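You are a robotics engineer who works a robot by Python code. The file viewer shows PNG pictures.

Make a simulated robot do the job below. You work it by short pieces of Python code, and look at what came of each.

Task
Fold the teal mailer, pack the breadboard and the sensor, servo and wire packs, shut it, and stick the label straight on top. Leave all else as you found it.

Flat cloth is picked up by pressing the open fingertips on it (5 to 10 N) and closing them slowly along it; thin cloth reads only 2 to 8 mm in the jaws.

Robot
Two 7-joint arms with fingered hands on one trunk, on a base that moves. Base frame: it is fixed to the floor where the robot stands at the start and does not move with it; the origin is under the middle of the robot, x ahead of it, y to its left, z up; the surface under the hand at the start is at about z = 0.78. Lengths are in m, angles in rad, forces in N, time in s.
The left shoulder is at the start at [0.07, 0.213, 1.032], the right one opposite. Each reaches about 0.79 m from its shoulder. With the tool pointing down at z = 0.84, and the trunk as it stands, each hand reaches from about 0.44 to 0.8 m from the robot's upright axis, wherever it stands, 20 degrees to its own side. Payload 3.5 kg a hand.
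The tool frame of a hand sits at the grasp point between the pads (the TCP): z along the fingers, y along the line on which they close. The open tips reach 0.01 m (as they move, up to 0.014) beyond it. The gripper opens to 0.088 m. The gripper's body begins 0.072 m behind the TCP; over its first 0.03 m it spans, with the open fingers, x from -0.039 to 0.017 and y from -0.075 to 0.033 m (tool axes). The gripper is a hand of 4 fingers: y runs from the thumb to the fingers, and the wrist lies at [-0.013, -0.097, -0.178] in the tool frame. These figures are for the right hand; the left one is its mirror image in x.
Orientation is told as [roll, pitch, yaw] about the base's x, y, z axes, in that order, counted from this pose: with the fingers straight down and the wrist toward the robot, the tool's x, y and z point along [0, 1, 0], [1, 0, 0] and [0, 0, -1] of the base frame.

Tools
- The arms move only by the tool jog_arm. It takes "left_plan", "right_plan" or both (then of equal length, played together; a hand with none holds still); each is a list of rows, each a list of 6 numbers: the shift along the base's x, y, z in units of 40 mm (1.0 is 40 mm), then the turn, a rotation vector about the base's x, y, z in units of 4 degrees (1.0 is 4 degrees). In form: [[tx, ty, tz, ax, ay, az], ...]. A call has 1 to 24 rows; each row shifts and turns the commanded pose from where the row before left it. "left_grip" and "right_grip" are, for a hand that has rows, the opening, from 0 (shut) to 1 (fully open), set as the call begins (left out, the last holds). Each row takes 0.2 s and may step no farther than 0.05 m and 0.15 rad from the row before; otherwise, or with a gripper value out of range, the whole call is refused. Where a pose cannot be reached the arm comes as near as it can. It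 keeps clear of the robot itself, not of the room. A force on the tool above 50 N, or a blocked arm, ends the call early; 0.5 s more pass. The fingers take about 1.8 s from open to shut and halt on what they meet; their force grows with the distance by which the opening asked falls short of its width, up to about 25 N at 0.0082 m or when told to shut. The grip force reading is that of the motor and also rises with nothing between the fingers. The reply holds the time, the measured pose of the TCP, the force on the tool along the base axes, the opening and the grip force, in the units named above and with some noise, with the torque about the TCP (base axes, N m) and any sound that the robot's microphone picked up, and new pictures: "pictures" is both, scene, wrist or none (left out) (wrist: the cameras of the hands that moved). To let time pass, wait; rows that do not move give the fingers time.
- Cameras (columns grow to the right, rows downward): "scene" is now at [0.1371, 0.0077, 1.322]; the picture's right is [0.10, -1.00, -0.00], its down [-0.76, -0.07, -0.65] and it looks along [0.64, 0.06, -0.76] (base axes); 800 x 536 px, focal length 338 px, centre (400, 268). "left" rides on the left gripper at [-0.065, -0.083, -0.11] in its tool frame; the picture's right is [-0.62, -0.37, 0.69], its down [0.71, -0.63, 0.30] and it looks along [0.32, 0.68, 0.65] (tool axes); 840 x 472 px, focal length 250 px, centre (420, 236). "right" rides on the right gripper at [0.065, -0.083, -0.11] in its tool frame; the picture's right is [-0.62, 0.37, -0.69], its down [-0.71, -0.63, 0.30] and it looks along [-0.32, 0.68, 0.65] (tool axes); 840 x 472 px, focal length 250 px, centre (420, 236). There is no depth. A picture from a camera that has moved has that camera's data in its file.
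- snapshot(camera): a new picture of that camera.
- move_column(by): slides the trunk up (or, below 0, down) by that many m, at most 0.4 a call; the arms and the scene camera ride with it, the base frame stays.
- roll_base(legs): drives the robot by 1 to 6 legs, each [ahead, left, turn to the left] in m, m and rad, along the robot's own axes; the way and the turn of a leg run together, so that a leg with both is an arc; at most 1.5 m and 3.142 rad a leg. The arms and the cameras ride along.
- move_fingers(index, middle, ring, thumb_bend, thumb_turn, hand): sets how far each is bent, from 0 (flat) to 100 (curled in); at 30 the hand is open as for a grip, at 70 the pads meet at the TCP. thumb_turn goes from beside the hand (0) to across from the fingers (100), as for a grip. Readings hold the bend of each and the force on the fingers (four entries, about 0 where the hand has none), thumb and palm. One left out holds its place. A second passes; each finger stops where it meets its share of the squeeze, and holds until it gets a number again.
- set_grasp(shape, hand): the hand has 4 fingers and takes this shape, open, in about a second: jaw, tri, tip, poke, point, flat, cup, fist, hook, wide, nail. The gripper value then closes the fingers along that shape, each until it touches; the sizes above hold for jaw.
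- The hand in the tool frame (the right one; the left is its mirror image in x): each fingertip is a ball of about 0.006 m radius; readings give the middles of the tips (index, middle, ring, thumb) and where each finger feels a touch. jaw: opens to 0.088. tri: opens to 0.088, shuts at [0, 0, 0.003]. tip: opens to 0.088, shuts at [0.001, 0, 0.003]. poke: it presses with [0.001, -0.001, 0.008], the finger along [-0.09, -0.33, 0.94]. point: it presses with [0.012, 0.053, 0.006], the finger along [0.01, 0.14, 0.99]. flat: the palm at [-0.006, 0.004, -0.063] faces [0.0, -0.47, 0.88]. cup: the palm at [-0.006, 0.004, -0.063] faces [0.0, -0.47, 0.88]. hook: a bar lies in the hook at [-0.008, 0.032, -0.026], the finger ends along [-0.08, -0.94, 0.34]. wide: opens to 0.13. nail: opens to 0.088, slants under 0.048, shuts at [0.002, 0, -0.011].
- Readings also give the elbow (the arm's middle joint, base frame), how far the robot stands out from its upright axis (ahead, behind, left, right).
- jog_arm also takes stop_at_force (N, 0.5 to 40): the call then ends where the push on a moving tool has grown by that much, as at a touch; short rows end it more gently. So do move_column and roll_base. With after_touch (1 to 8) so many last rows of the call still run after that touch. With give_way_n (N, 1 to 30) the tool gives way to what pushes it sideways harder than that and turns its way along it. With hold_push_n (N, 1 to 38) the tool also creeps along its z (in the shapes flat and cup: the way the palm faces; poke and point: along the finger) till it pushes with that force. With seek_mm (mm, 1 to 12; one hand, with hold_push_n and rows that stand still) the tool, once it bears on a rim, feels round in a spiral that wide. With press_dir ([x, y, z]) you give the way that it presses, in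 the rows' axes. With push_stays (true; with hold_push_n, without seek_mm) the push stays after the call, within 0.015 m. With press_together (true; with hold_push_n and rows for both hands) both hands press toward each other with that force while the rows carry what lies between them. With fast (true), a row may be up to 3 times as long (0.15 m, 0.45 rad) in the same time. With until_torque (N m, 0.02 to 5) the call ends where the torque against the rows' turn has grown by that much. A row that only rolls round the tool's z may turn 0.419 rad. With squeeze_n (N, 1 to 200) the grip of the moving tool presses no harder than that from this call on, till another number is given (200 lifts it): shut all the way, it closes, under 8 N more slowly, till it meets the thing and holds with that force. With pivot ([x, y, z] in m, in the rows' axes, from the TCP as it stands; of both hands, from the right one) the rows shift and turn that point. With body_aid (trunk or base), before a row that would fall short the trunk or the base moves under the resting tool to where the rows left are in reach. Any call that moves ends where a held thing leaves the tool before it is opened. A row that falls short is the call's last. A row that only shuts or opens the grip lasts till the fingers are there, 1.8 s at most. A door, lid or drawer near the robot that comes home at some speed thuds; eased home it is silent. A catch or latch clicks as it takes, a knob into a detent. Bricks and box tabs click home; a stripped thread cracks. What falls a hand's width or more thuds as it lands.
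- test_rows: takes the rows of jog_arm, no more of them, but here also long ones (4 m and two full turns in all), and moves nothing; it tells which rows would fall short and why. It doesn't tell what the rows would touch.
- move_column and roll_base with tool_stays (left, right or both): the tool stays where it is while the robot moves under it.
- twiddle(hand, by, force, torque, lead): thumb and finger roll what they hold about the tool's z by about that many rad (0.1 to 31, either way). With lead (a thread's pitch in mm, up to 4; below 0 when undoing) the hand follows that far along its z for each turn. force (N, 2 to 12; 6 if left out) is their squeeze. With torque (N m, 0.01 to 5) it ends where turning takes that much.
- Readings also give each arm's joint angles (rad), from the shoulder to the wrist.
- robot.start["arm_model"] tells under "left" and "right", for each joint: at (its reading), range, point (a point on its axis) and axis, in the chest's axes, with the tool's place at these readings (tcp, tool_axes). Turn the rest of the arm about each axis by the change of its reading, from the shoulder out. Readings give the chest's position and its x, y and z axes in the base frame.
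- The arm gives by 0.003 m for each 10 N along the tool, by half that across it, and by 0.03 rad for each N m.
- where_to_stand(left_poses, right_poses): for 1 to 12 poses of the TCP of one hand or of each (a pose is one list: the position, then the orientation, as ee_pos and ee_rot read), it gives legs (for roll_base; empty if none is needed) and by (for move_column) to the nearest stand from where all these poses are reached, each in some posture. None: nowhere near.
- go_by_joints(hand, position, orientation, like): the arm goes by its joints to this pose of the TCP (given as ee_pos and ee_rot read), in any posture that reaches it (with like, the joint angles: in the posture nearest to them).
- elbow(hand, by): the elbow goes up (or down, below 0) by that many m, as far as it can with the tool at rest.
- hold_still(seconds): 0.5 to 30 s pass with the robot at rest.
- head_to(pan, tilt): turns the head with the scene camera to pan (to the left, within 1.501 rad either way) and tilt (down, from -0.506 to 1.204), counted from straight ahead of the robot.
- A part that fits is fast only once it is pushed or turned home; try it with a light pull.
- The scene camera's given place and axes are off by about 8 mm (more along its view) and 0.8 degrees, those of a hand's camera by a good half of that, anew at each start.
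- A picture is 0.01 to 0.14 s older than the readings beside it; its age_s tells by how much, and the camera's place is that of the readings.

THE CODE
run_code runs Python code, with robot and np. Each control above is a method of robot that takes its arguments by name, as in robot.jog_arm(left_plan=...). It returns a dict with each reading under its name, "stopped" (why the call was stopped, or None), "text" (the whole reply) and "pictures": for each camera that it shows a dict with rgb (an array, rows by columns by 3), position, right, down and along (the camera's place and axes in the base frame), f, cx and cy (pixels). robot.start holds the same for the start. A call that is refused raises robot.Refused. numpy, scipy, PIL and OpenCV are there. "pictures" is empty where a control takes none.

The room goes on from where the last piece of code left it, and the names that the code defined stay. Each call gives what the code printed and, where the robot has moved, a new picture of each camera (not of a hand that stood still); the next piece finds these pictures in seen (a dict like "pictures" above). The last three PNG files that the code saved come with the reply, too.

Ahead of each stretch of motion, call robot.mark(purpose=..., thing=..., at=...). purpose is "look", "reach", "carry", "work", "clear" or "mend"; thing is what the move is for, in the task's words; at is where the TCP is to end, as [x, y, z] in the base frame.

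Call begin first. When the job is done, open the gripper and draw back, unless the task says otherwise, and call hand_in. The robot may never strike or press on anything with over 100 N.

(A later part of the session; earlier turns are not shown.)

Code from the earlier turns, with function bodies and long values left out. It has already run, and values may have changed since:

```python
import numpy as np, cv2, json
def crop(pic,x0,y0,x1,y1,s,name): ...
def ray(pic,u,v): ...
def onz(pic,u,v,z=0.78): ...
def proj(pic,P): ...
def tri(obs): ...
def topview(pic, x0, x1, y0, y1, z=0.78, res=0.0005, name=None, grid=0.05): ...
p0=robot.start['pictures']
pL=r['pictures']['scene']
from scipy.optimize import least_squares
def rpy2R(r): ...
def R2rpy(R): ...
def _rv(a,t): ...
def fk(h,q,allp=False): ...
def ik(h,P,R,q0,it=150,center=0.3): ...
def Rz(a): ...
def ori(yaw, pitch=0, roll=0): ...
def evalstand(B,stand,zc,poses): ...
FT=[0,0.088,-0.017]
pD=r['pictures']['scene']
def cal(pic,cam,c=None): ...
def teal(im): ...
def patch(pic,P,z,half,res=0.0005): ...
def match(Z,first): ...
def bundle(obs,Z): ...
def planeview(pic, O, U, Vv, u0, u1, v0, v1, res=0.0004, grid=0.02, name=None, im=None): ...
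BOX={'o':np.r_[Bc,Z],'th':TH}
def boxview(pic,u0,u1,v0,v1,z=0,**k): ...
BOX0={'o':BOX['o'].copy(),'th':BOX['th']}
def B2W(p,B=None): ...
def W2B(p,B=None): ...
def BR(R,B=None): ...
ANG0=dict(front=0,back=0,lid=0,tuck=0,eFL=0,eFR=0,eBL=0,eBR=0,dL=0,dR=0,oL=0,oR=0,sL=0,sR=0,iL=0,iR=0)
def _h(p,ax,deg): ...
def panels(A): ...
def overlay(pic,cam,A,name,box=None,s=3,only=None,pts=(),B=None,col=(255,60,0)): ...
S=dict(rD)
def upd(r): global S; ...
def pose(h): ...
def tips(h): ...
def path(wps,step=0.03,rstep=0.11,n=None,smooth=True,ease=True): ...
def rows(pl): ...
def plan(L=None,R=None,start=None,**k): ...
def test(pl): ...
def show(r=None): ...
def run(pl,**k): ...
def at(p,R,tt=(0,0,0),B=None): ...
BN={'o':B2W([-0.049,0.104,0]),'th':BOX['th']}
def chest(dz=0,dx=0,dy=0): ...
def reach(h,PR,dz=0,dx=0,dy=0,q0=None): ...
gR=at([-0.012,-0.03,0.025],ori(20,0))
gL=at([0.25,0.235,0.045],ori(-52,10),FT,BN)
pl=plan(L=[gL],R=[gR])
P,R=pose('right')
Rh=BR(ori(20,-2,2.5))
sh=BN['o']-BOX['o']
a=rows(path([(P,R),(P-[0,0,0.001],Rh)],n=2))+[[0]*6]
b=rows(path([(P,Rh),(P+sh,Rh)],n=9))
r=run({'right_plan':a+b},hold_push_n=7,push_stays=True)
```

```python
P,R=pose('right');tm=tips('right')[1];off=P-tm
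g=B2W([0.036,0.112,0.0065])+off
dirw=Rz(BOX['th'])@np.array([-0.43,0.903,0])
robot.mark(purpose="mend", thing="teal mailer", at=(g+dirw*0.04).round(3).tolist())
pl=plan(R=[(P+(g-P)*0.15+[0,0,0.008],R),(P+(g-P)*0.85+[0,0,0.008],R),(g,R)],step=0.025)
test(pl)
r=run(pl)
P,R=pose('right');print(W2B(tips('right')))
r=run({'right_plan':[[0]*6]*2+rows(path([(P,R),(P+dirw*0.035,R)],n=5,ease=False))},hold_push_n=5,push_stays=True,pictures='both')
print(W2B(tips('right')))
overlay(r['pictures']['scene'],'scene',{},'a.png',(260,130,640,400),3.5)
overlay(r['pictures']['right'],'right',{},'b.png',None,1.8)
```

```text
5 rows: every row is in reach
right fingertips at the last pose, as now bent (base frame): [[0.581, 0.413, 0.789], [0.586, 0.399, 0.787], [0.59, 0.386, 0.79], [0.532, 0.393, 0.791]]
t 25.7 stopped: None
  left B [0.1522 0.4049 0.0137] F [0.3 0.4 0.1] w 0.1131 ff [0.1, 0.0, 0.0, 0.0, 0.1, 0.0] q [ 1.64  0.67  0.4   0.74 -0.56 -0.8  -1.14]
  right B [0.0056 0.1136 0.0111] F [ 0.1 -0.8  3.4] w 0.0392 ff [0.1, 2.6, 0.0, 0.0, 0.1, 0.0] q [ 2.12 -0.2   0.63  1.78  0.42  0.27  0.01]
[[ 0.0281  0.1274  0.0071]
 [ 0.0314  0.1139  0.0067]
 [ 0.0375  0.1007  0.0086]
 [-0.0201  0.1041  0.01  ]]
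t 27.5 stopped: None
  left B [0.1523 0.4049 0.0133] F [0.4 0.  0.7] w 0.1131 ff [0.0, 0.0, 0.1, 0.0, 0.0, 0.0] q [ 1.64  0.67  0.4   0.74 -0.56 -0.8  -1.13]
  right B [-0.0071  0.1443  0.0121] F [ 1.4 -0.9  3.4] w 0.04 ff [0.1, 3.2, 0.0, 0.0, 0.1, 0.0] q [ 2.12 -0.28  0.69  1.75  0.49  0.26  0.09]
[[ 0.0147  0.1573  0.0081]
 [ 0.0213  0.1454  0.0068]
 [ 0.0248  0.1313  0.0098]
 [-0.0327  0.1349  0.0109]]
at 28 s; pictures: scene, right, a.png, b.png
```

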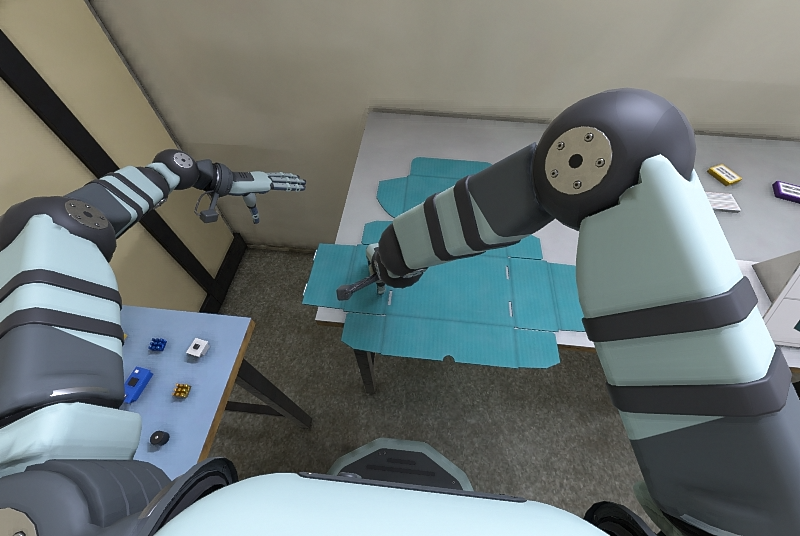

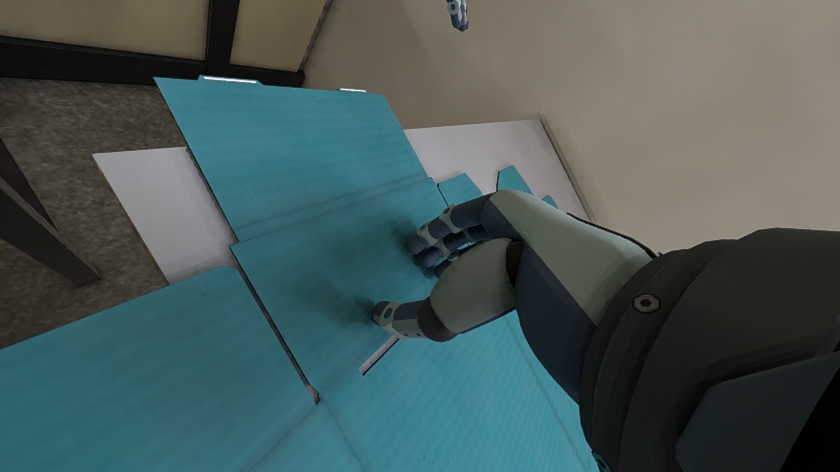

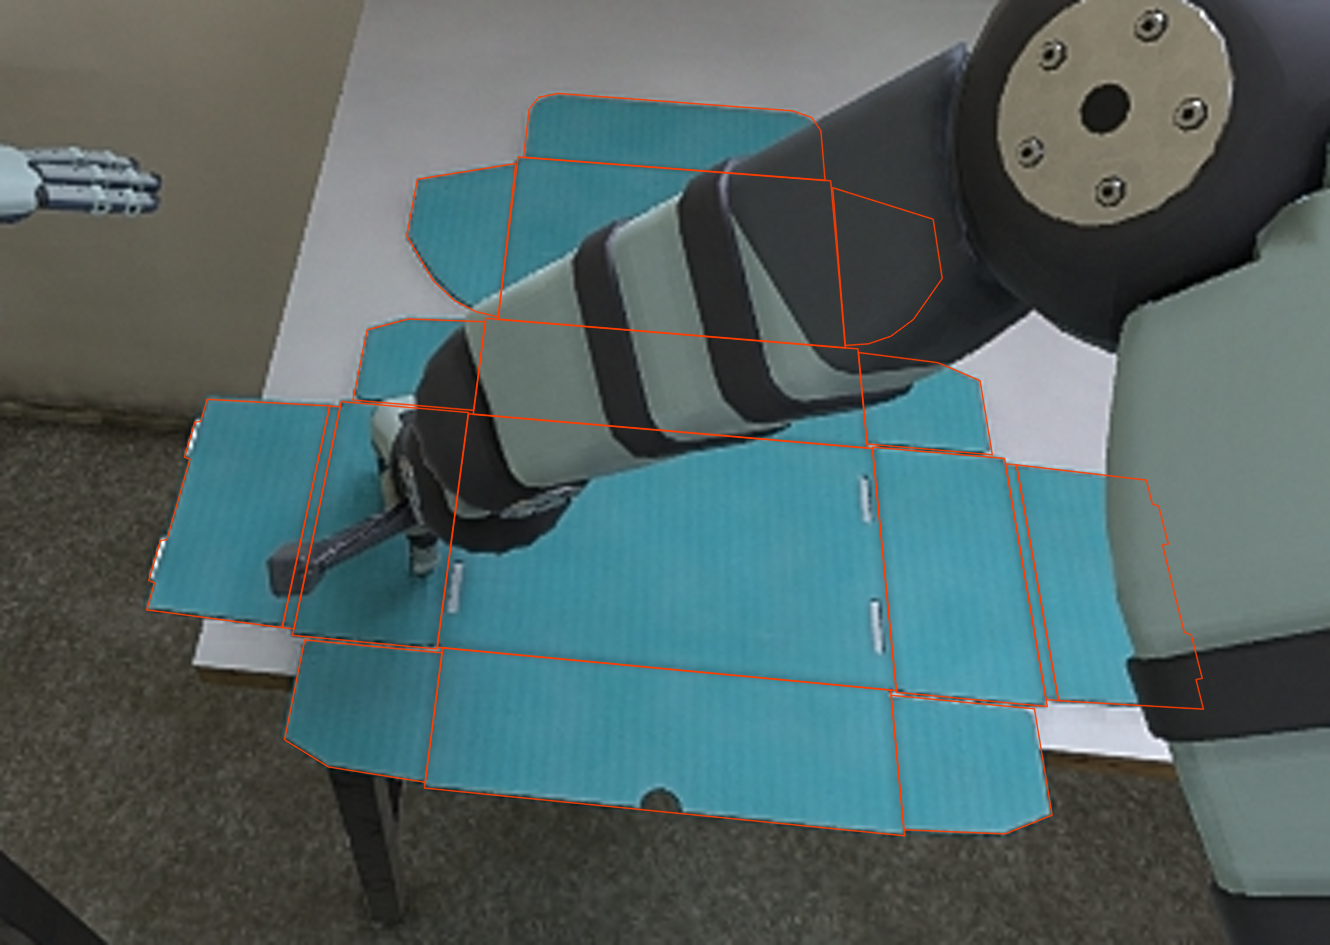

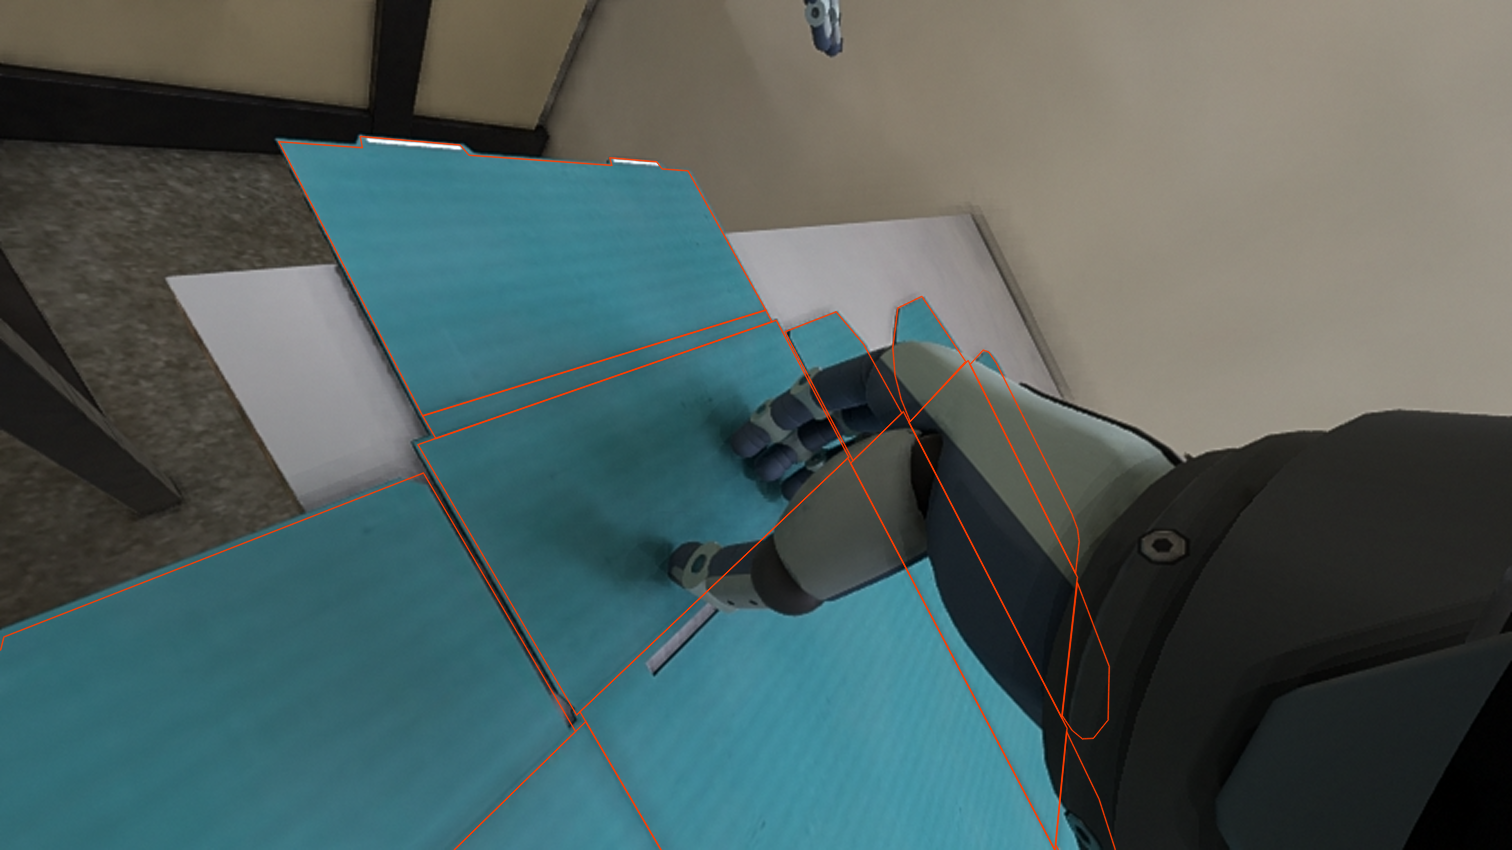

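```python
P,R=pose('right');TT=np.array([0,-0.0265,0.002])
Rp=ori(25,15,0)
g=at([0.166,-0.155,0.008],Rp,TT)
robot.mark(purpose="mend", thing="teal mailer", at=g[0].round(3).tolist())
pl=plan(R=[(P+[0.008,-0.015,0.02],R),at([0.155,-0.13,0.03],Rp,TT),g],step=0.035)
test(pl)
r=run(pl)
print(W2B(tips('right')))
a=at([0.166,-0.155,0.004],Rp,TT);b=at([0.159,-0.130,0.004],Rp,TT);c=(b[0]+dirw*0.05,b[1])
robot.mark(purpose="carry", thing="teal mailer", at=(b[0]+dirw*0.115).round(3).tolist())
r=run({'right_plan':[[0,0,-0.1,0,0,0],[0]*6]+rows(path([a,b,c],n=7,smooth=False,ease=False))},hold_push_n=4,press_dir=[0,0,-1],push_stays=True,pictures='both')
print(W2B(tips('right')))
overlay(r['pictures']['scene'],'scene',{},'a.png',(260,130,640,400),3.5)
overlay(r['pictures']['right'],'right',{},'b.png',None,1.8)
```

```text
12 rows: every row is in reach
right fingertips at the last pose, as now bent (base frame): [[0.745, 0.148, 0.801], [0.752, 0.136, 0.8], [0.756, 0.122, 0.804], [0.7, 0.124, 0.788]]
t 30.9 stopped: None
  left B [0.1524 0.4046 0.0134] F [1.  0.9 0.5] w 0.1131 ff [0.0, 0.0, 0.0, 0.0, 0.0, 0.0] q [ 1.64  0.67  0.4   0.74 -0.56 -0.8  -1.14]
  right B [ 0.1868 -0.1424  0.0139] F [-0.   0.1 -0.1] w 0.0393 ff [0.1, 0.1, 0.1, 0.1, 0.1, 0.1] q [ 1.9   0.38  0.22  1.31 -0.3   0.07 -0.76]
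[[ 0.2074 -0.1274  0.0168]
 [ 0.2145 -0.1394  0.0165]
 [ 0.2193 -0.1525  0.0197]
 [ 0.1635 -0.1538  0.0051]]
t 33.1 stopped: None
  left B [0.1521 0.4048 0.0134] F [-0.5 -0.2  0.2] w 0.1131 ff [0.1, 0.0, 0.0, 0.1, 0.1, 0.0] q [ 1.64  0.67  0.4   0.74 -0.56 -0.8  -1.13]
  right B [ 0.1597 -0.0719  0.0149] F [ 0.8 -1.9  2.2] w 0.0397 ff [0.1, 0.1, 0.0, 0.0, 3.2, 0.1] q [ 1.96  0.27  0.28  1.5  -0.2   0.26 -0.7 ]
[[ 0.1804 -0.0568  0.0178]
 [ 0.1874 -0.0689  0.0175]
 [ 0.1923 -0.0819  0.0207]
 [ 0.1365 -0.0833  0.0061]]
at 33 s; pictures: scene, right, a.png, b.png
```

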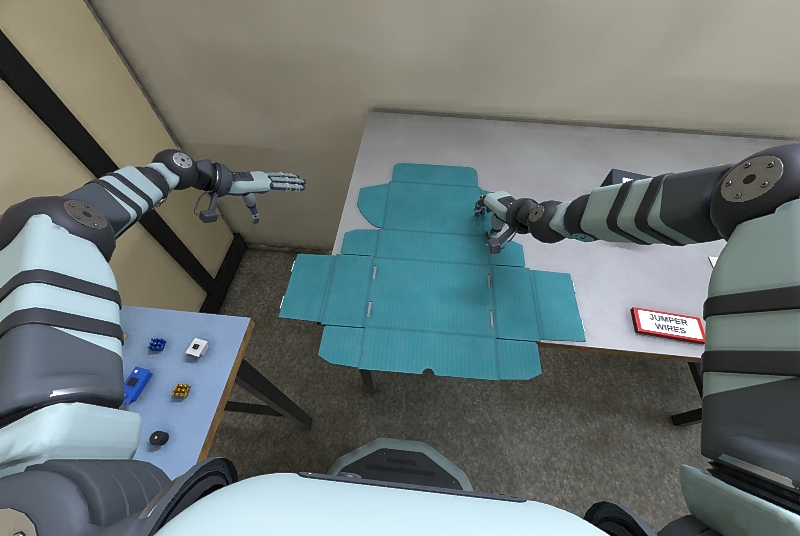

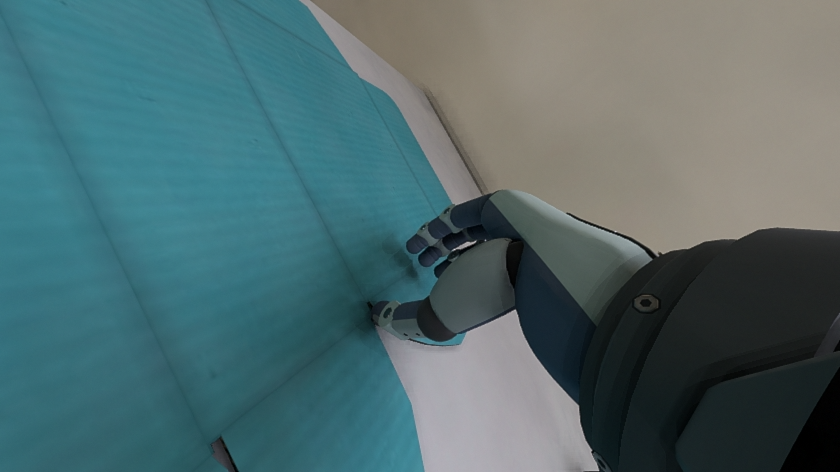

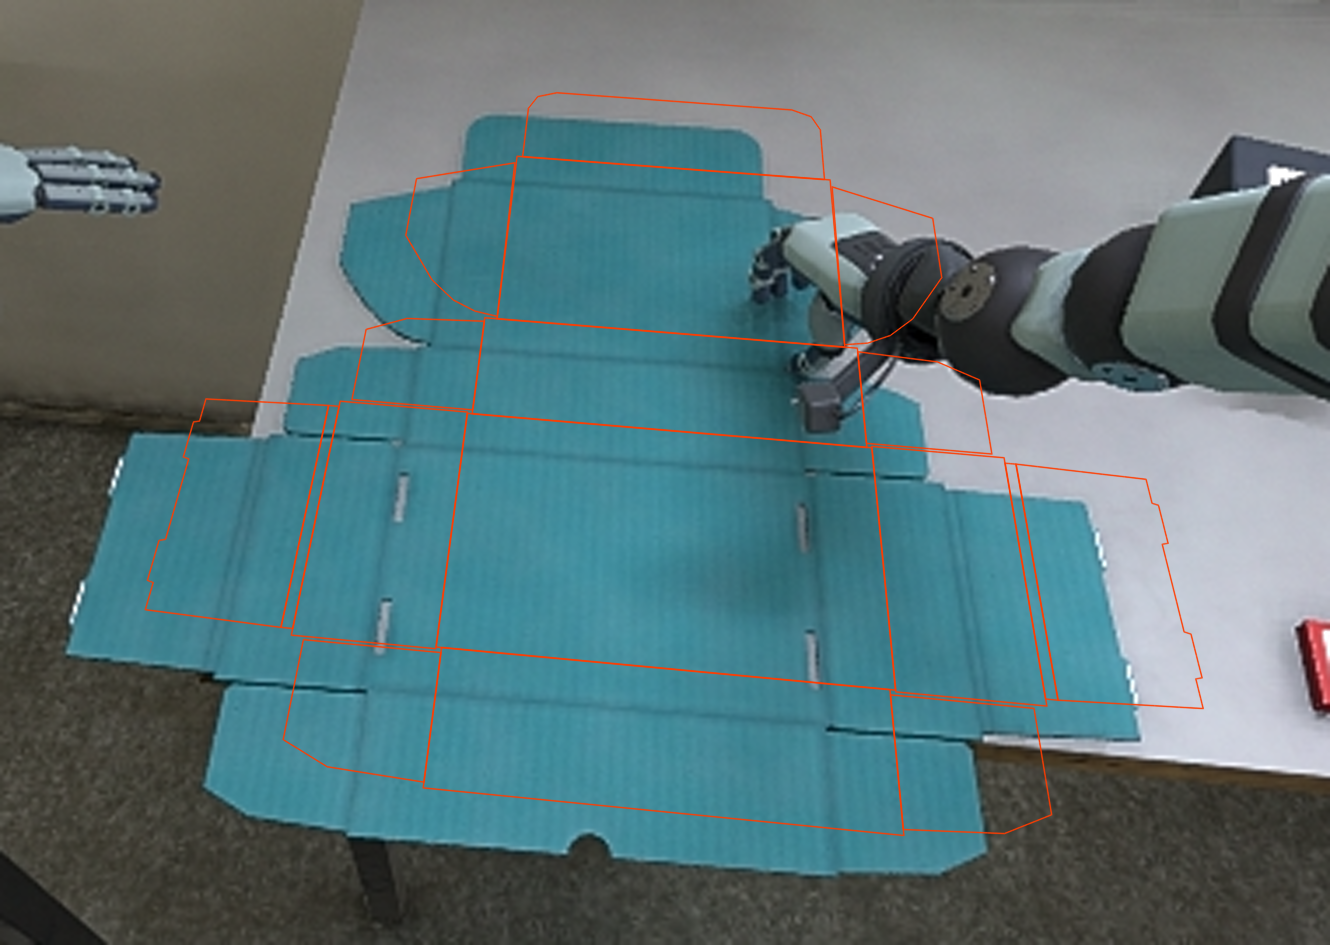

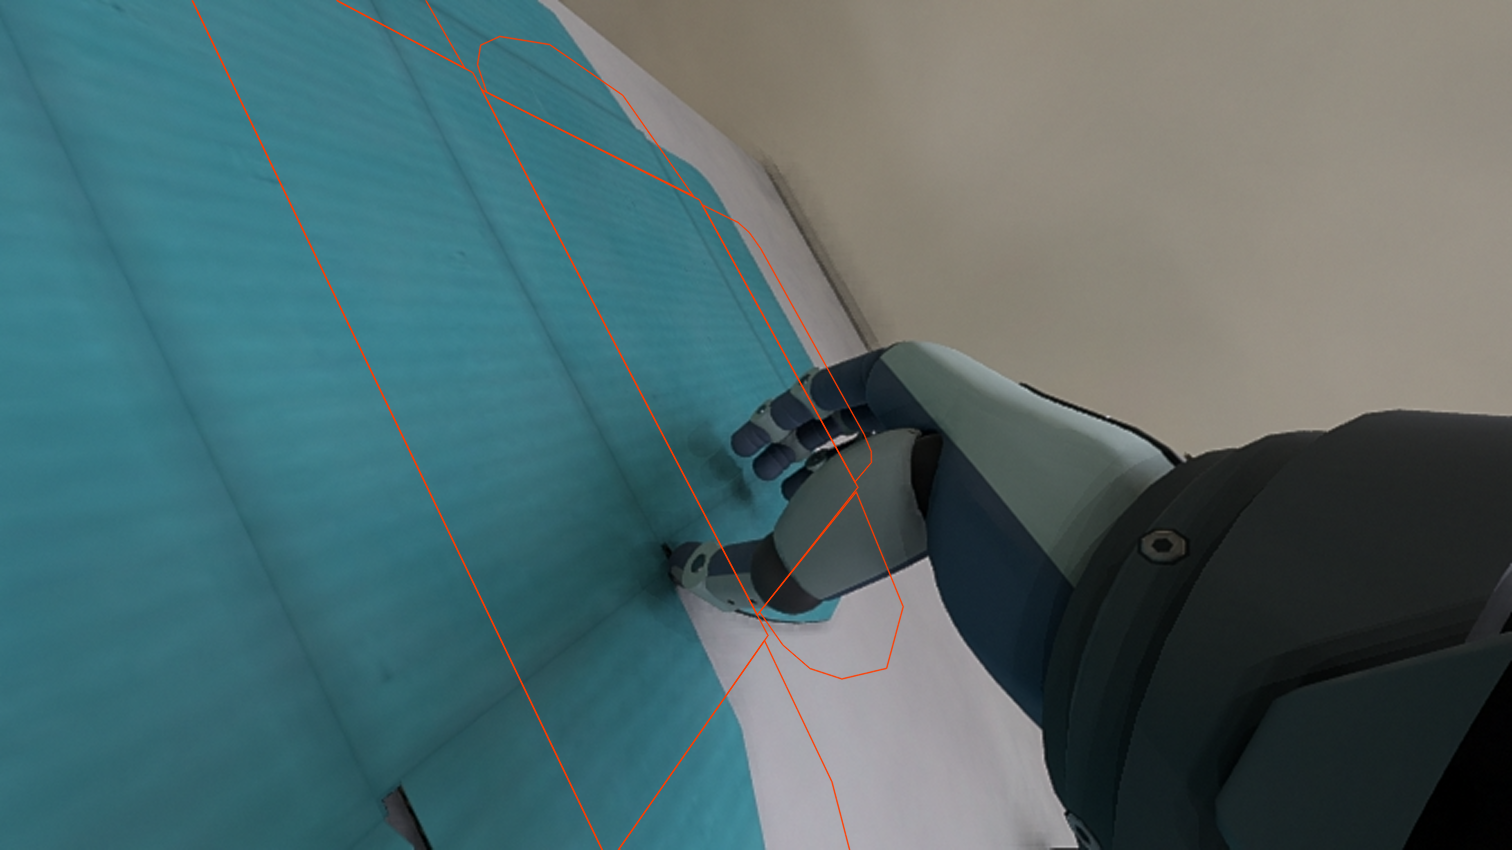

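```python
P,R=pose('right')
r=run({'right_plan':rows(path([(P,R),(P+dirw*0.067,R)],n=6))},hold_push_n=4,press_dir=[0,0,-1],push_stays=True,pictures='both')
print(W2B(tips('right')))
from scipy.ndimage import map_coordinates
def edgepts(A,only=None,d=0.008):
    out=[]
    for n,poly in panels(A)[0].items():
        if only and n not in only: continue
        for i in range(len(poly)):
            a,b=poly[i],poly[(i+1)%len(poly)];k=max(1,int(np.linalg.norm(b-a)/d))
            for t in (np.arange(k)+.5)/k: out.append((n,i,t))
    return out
def projN(pc,P):
    q=P-pc['position'];z=np.maximum(q@pc['along'],1e-3)
    return np.c_[pc['cx']+pc['f']*(q@pc['right'])/z,pc['cy']+pc['f']*(q@pc['down'])/z]
def fitbox(pics,A,free=(),posefree=True,B=None,rng=(8,4,2.5),only=None,verbose=True):
    B=B or BOX;A={**ANG0,**A};ep=edgepts(A,only)
    pcs=[(cal(p,c),teal(cv2.GaussianBlur(p['rgb'],(0,0),0.6))) for c,p in pics]
    def model(x):
        Bx={'o':B['o']+np.r_[x[0],x[1],0],'th':B['th']+x[2]};Ax=dict(A)
        for k,n in enumerate(free): Ax[n]=A[n]+np.degrees(x[3+k])
        Pn=panels(Ax)[0]
        a=np.array([Pn[n][i] for n,i,t in ep]);b=np.array([Pn[n][(i+1)%len(Pn[n])] for n,i,t in ep]);t=np.array([e[2] for e in ep])[:,None]
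        return B2W(a+(b-a)*t,Bx),B2W(a+(b-a)*(t+.01),Bx),Bx,Ax
    x=np.zeros(3+len(free))
    for rg in rng:
        P,P2,_,_=model(x);obs=[]
        for pc,T in pcs:
            u=projN(pc,P);dv=projN(pc,P2)-u;dv/=np.linalg.norm(dv,axis=1,keepdims=True)+1e-12;nn=np.c_[-dv[:,1],dv[:,0]]
            s=np.arange(-rg-2,rg+2.01,0.25);q=u[:,None,:]+nn[:,None,:]*s[None,:,None]
            H,W=T.shape;ok=(u[:,0]>12)&(u[:,0]<W-12)&(u[:,1]>12)&(u[:,1]<H-12)&((P-pc['position'])@pc['along']>0.02)
            pr=map_coordinates(T,[q[...,1]-.5,q[...,0]-.5],order=1,mode='nearest')
            lo=np.minimum(pr[:,:4].mean(1),pr[:,-4:].mean(1));hi=np.maximum(pr[:,:4].mean(1),pr[:,-4:].mean(1))
            ok&=(hi>0.36)&(lo<0.1)
            g=np.abs(np.gradient(pr,axis=1));k=g.argmax(1);ok&=np.abs(s[k])<=rg
            obs.append((pc,np.where(ok)[0],u+nn*s[k][:,None],nn))
        def f(x):
            P=model(x)[0]
            r=[((projN(pc,P[i])-e[i])*nn[i]).sum(1) for pc,i,e,nn in obs]
            return np.r_[np.concatenate(r),x[:3]*([20,20,5] if posefree else [1e5,1e5,1e4]),x[3:]*1.0]
        so=least_squares(f,x,loss='cauchy',f_scale=0.8,x_scale=np.r_[.001,.001,.01,[.02]*len(free)]);x=so.x
    _,_,Bx,Ax=model(x)
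    if verbose:
        cnt={}
        for pc,i,e,nn in obs:
            for j in i: cnt[ep[j][0]]=cnt.get(ep[j][0],0)+1
        print('fit: shift',(x[:2]@Rz(B['th'])[:2,:2]).round(4),'turn',np.degrees(x[2]).round(2),{n:round(float(Ax[n]),1) for n in free},'med',np.median(np.abs(so.fun)).round(2),cnt)
    return Bx,Ax
PS=r['pictures']
Bx,_=fitbox([('scene',PS['scene']),('right',PS['right'])],{},B=BN)
BOX=Bx;print(BOX, W2B(BOX['o'],BOX0))
overlay(PS['scene'],'scene',{},'a.png',(220,130,600,420),3.5)
```

```text
t 34.9 stopped: None
  left B [0.1523 0.4046 0.0136] F [ 0.3 -0.6 -0.3] w 0.1131 ff [0.0, 0.0, 0.0, 0.0, 0.0, 0.0] q [ 1.64  0.67  0.4   0.74 -0.56 -0.8  -1.13]
  right B [ 0.1307 -0.0119  0.0158] F [ 0.3 -2.   3.6] w 0.04 ff [0.0, 0.0, 0.0, 0.0, 5.3, 0.0] q [ 1.99  0.17  0.36  1.63 -0.08  0.4  -0.61]
[[ 0.1513  0.0031  0.0187]
 [ 0.1584 -0.0089  0.0184]
 [ 0.1632 -0.022   0.0216]
 [ 0.1084 -0.023   0.0059]]
fit: shift [-0.0147 -0.0168] turn 4.49 {} med 0.48 {'front': 28, 'lid': 7, 'tuck': 68, 'eFL': 16, 'eBL': 14, 'dL': 30, 'oL': 2, 'sL': 2, 'iL': 29, 'eFR': 16, 'eBR': 20, 'dR': 2, 'oR': 1, 'sR': 2, 'iR': 37}
{'o': array([0.4874, 0.3774, 0.7828]), 'th': np.float64(0.02480692122975582)} [-0.0637  0.0872  0.    ]
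at 35 s; pictures: scene, right, a.png
```

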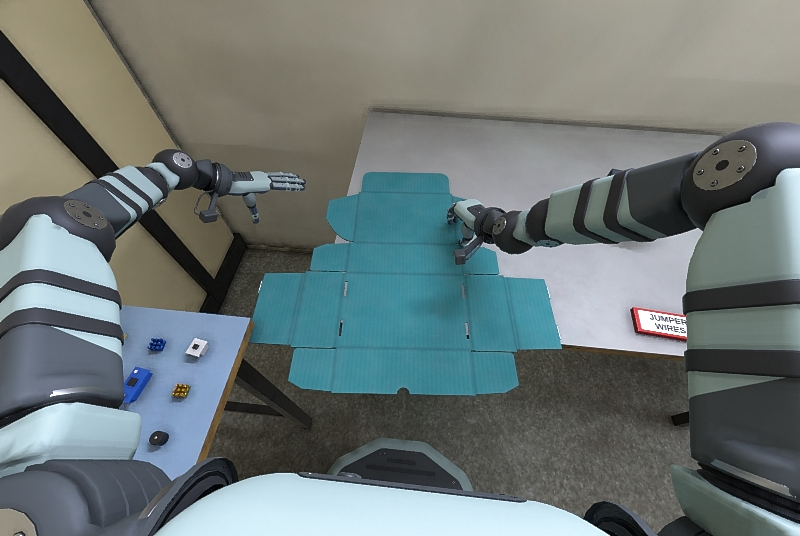

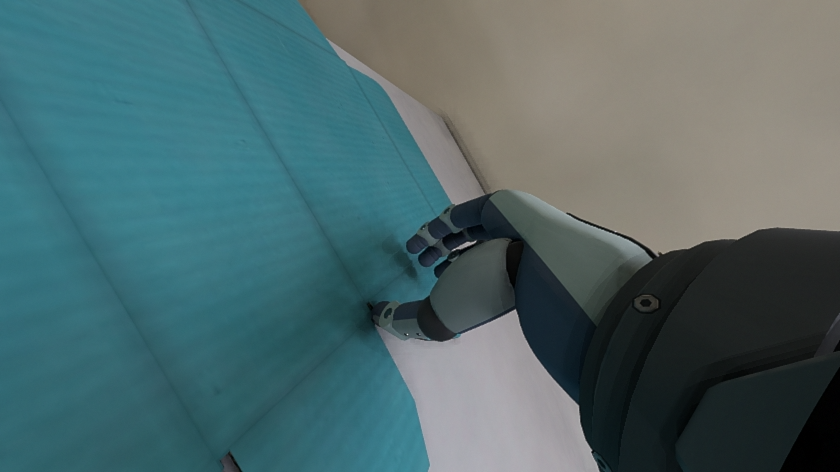

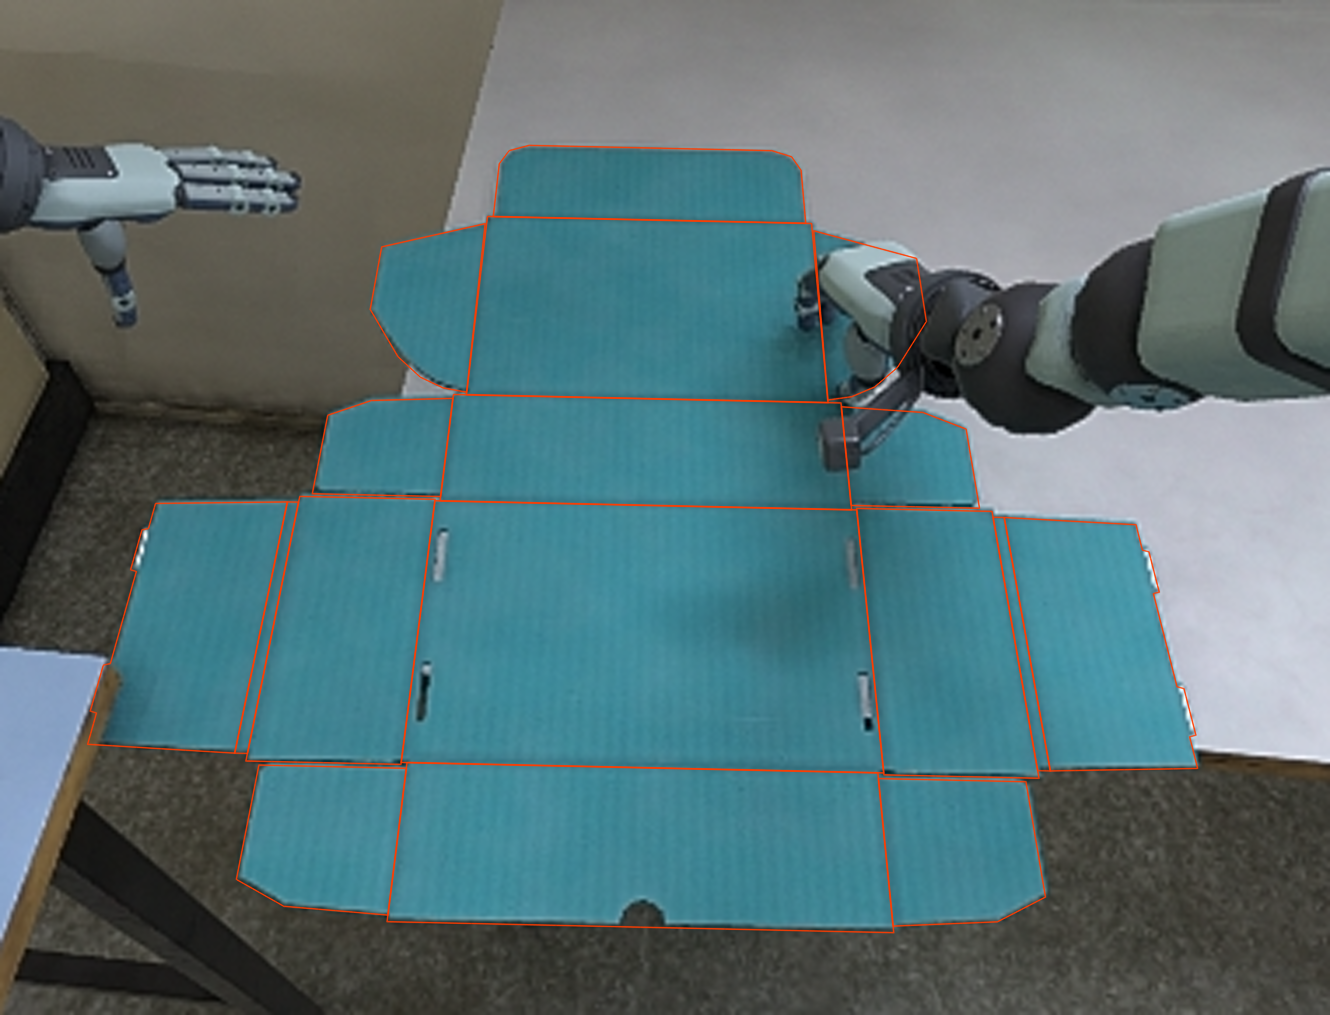

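```python
crop(PS['scene'],200,280,320,400,8,'a.png')
X,e=tri([(cal(p0['scene'],'scene'),64,290),(cal(PS['scene'],'scene'),250,317),(cal(pD,'scene'),172.5,456),(cal(pL,'scene'),323,177)]);print(X,e,W2B(X))
sc=cal(PS['scene'],'scene')
for uv in [(250,317),(195,466),(120,305),(0,295)]: print(uv,onz(sc,*uv,z=X[2]),W2B(onz(sc,*uv,z=X[2])))
print('table edges in box frame', W2B(B2W([[-0.104,-0.2,0],[-0.104,0,0],[-0.104,0.25,0],[0.2,0.25,0],[0.35,0.25,0]],BOX0)))
print(S['left_elbow'],S['stands out'])
```

```text
[0.4399 0.6474 0.817 ] [array([-2.2, -1. ]), array([0.3, 1.2]), array([-0.9, -0.8]), array([0.9, 1.3])] [-0.0407  0.2711  0.0343]
(250, 317) [0.4422 0.6487 0.817 ] [-0.0384  0.2723  0.0343]
(195, 466) [0.2143 0.6603 0.817 ] [-0.266   0.2896  0.0343]
(120, 305) [0.4542 0.8871 0.817 ] [-0.0206  0.5103  0.0343]
(0, 295) [0.4634 1.1127 0.817 ] [-0.0057  0.7357  0.0343]
table edges in box frame [[-0.0627 -0.2831  0.    ]
 [-0.047  -0.0838  0.    ]
 [-0.0274  0.1655  0.    ]
 [ 0.2757  0.1417  0.    ]
 [ 0.4252  0.1299  0.    ]]
[0.4034, 0.7432, 1.0781] [0.711, 0.265, 0.518, 0.314]
at 35 s; pictures: a.png
```

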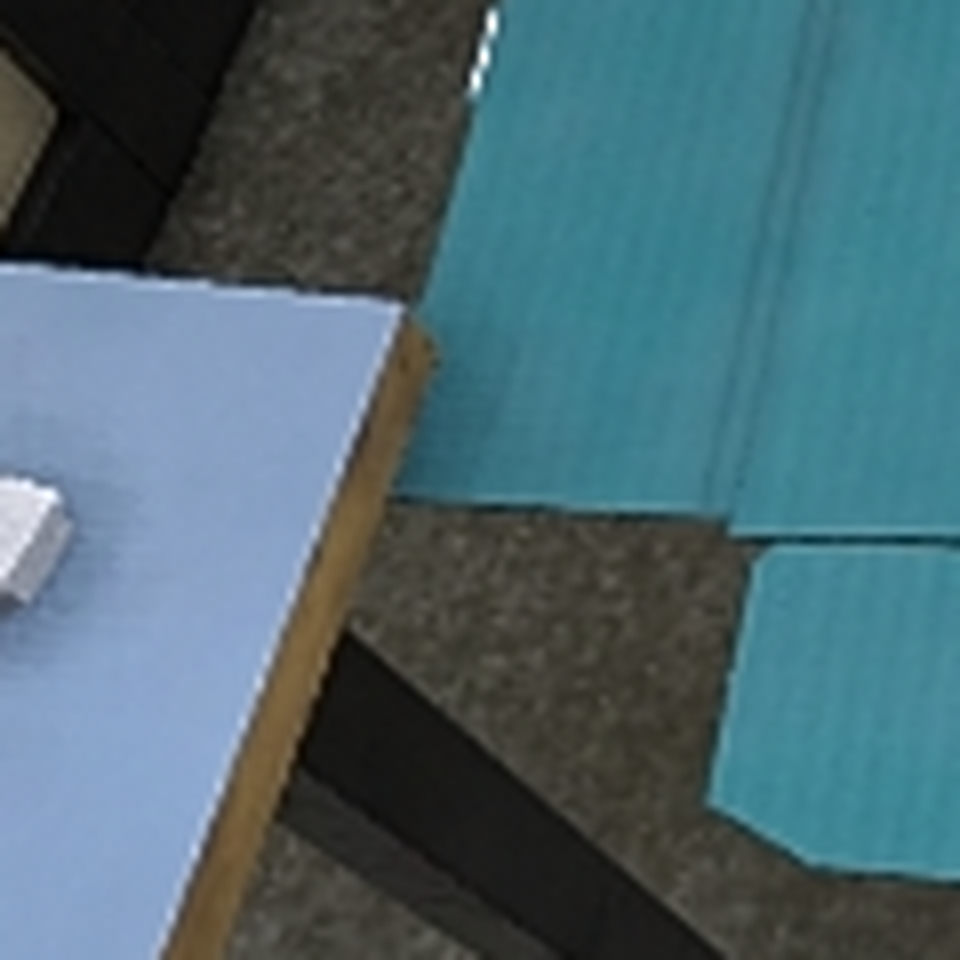

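```python
FT=np.array([0.009,0.090,-0.0148])
P,R=pose('right')
Rh=ori(12,14,0);TT=np.array([0,-0.013,0.003])
gR=at([0.002,-0.02,0.012],Rh,TT)
wR=[(P+[0.0,-0.004,0.022],R),at([0.02,-0.03,0.035],Rh,TT),gR]
wL=[at([0.245,0.205,-0.022],ori(-52,10),FT),at([0.26,0.159,-0.024],ori(-52,10),FT)]
print(W2B(tips('left')))
pl=plan(L=wL,R=wR,step=0.025);test(pl)
```

```text
[[0.2737 0.232  0.0472]
 [0.2951 0.2327 0.044 ]
 [0.306  0.2504 0.0471]
 [0.2123 0.3351 0.0043]]
11 rows: every row is in reach
left fingertips at the last pose, as now bent (base frame): [[0.722, 0.54, 0.761], [0.742, 0.544, 0.758], [0.751, 0.562, 0.762], [0.649, 0.636, 0.718]]
right fingertips at the last pose, as now bent (base frame): [[0.524, 0.371, 0.801], [0.528, 0.357, 0.8], [0.531, 0.343, 0.804], [0.476, 0.354, 0.788]]
at 35 s; pictures: scene
```

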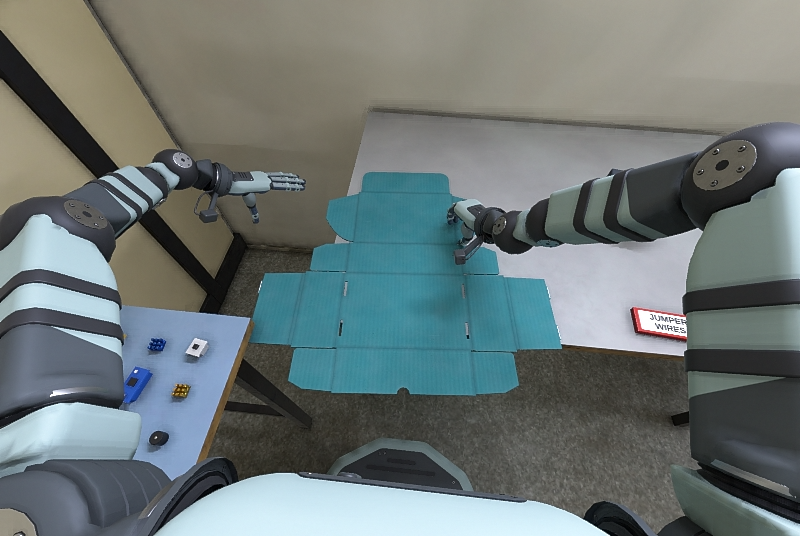

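```python
robot.mark(purpose="reach", thing="teal mailer: back wall and lid", at=wL[-1][0].round(3).tolist())
r=run(pl,right_grip=0.15)
print(W2B(tips('right')),W2B(tips('left')))
r=run({'right_plan':[[0,0,-0.1,0,0,0]]+[[0]*6]*4},hold_push_n=11,press_dir=[0,0,-1],push_stays=True)
print(W2B(tips('right')))
```

```text
t 38.2 stopped: None
  left B [ 0.1996  0.2198 -0.0547] F [-0.2  0.  -0.4] w 0.1131 ff [0.0, 0.0, 0.0, 0.0, 0.1, 0.0] q [ 1.71  0.58  0.25  1.18 -0.51 -0.31 -1.19]
  right B [ 0.0124 -0.0176  0.0153] F [ 0.2  0.2 -0.6] w 0.0133 ff [0.0, 0.1, 0.0, 0.0, 0.0, 0.0] q [ 2.05 -0.2   0.74  2.18  0.9   0.88  0.45]
[[ 0.0229 -0.0098  0.0143]
 [ 0.0265 -0.0232  0.0156]
 [ 0.0296 -0.038   0.0184]
 [ 0.0005 -0.0199  0.0101]] [[ 0.2384  0.1551 -0.0213]
 [ 0.2597  0.1575 -0.0245]
 [ 0.2692  0.176  -0.0214]
 [ 0.1689  0.2531 -0.0639]]
t 39.6 stopped: None left_mean force: [-0.09, 0.16, -0.23] right_mean force: [-4.08, -1.09, 13.93]
  left B [ 0.1989  0.2217 -0.0539] F [-0.3 -0.2  0.2] w 0.1131 ff [0.1, 0.1, 0.0, 0.0, 0.0, 0.1] q [ 1.71  0.58  0.25  1.18 -0.51 -0.31 -1.19]
  right B [ 0.0118 -0.0178  0.0133] F [-3.3 -1.5 12.7] w 0.0105 ff [0.0, 0.1, 0.0, 0.0, 13.1, 0.0] q [ 2.05 -0.19  0.74  2.17  0.89  0.88  0.43]
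[[ 0.0223 -0.0099  0.0123]
 [ 0.026  -0.0233  0.0136]
 [ 0.029  -0.0381  0.0164]
 [ 0.0006 -0.0198  0.0076]]
at 40 s; pictures: scene, right, left
```

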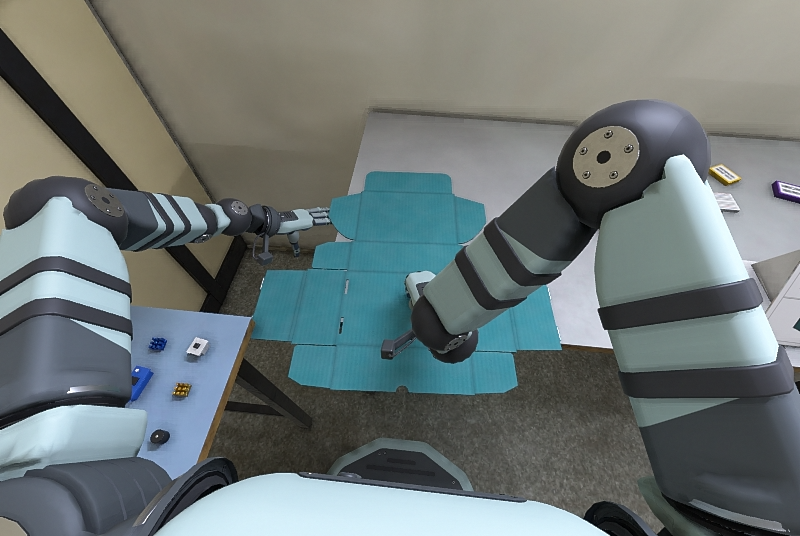

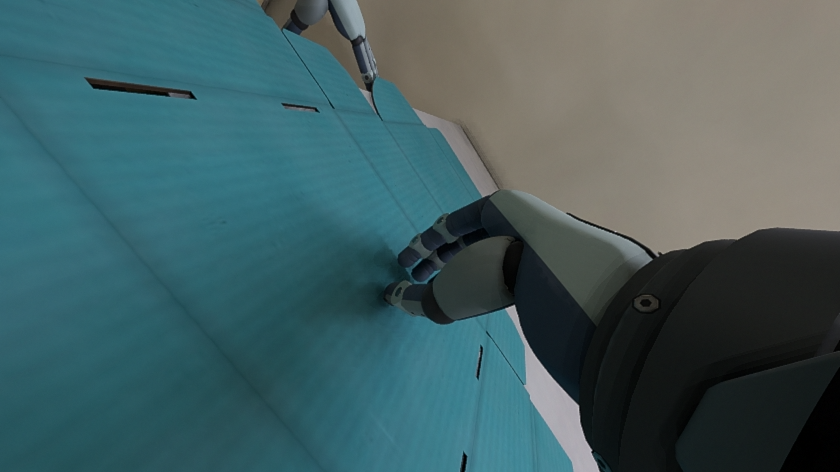

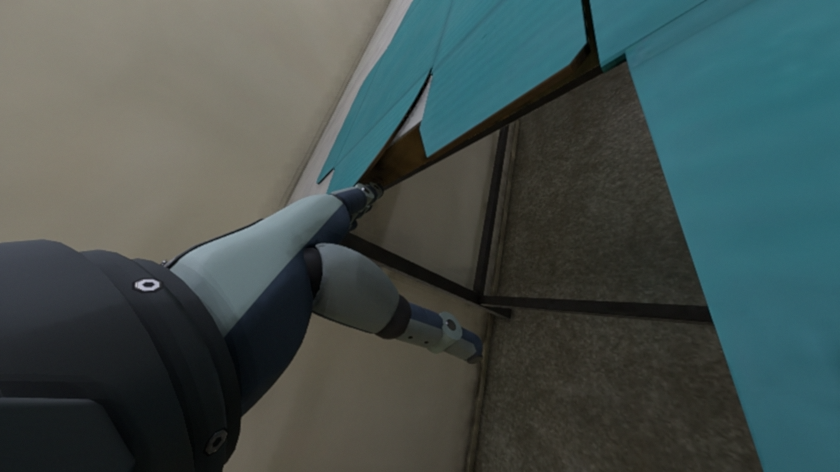

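```python
def pics(c=('scene','right','left')): return [(k,seen[k]) for k in c if k in seen]
def snap(c=('scene','right','left')):
    global PS
    PS={k:robot.snapshot(camera=k)['pictures'][k] for k in c};return [(k,PS[k]) for k in c]
pp=snap()
Bx,Ax=fitbox(pp,{},free=['dL'])
BOX=Bx
overlay(PS['scene'],'scene',Ax,'a.png',(230,150,430,350),6,pts=tips('left'))
overlay(PS['right'],'right',Ax,'b.png',(250,0,500,160),5,pts=tips('left'))
overlay(PS['left'],'left',Ax,'c.png',(250,0,700,260),3,pts=tips('left'))
print(W2B(tips('left')))
```

```text
fit: shift [0.0015 0.0004] turn -1.0 {'dL': 1.6} med 0.51 {'base': 1, 'front': 29, 'back': 3, 'lid': 16, 'tuck': 100, 'eFL': 16, 'eBL': 27, 'dL': 54, 'oL': 4, 'sL': 2, 'iL': 30, 'eFR': 18, 'eBR': 15, 'dR': 35, 'sR': 2, 'iR': 35, 'oR': 2}
[[ 0.2334  0.1607 -0.0205]
 [ 0.2546  0.1635 -0.0237]
 [ 0.2638  0.1821 -0.0206]
 [ 0.1622  0.2574 -0.0631]]
at 40 s; pictures: a.png, b.png, c.png
```

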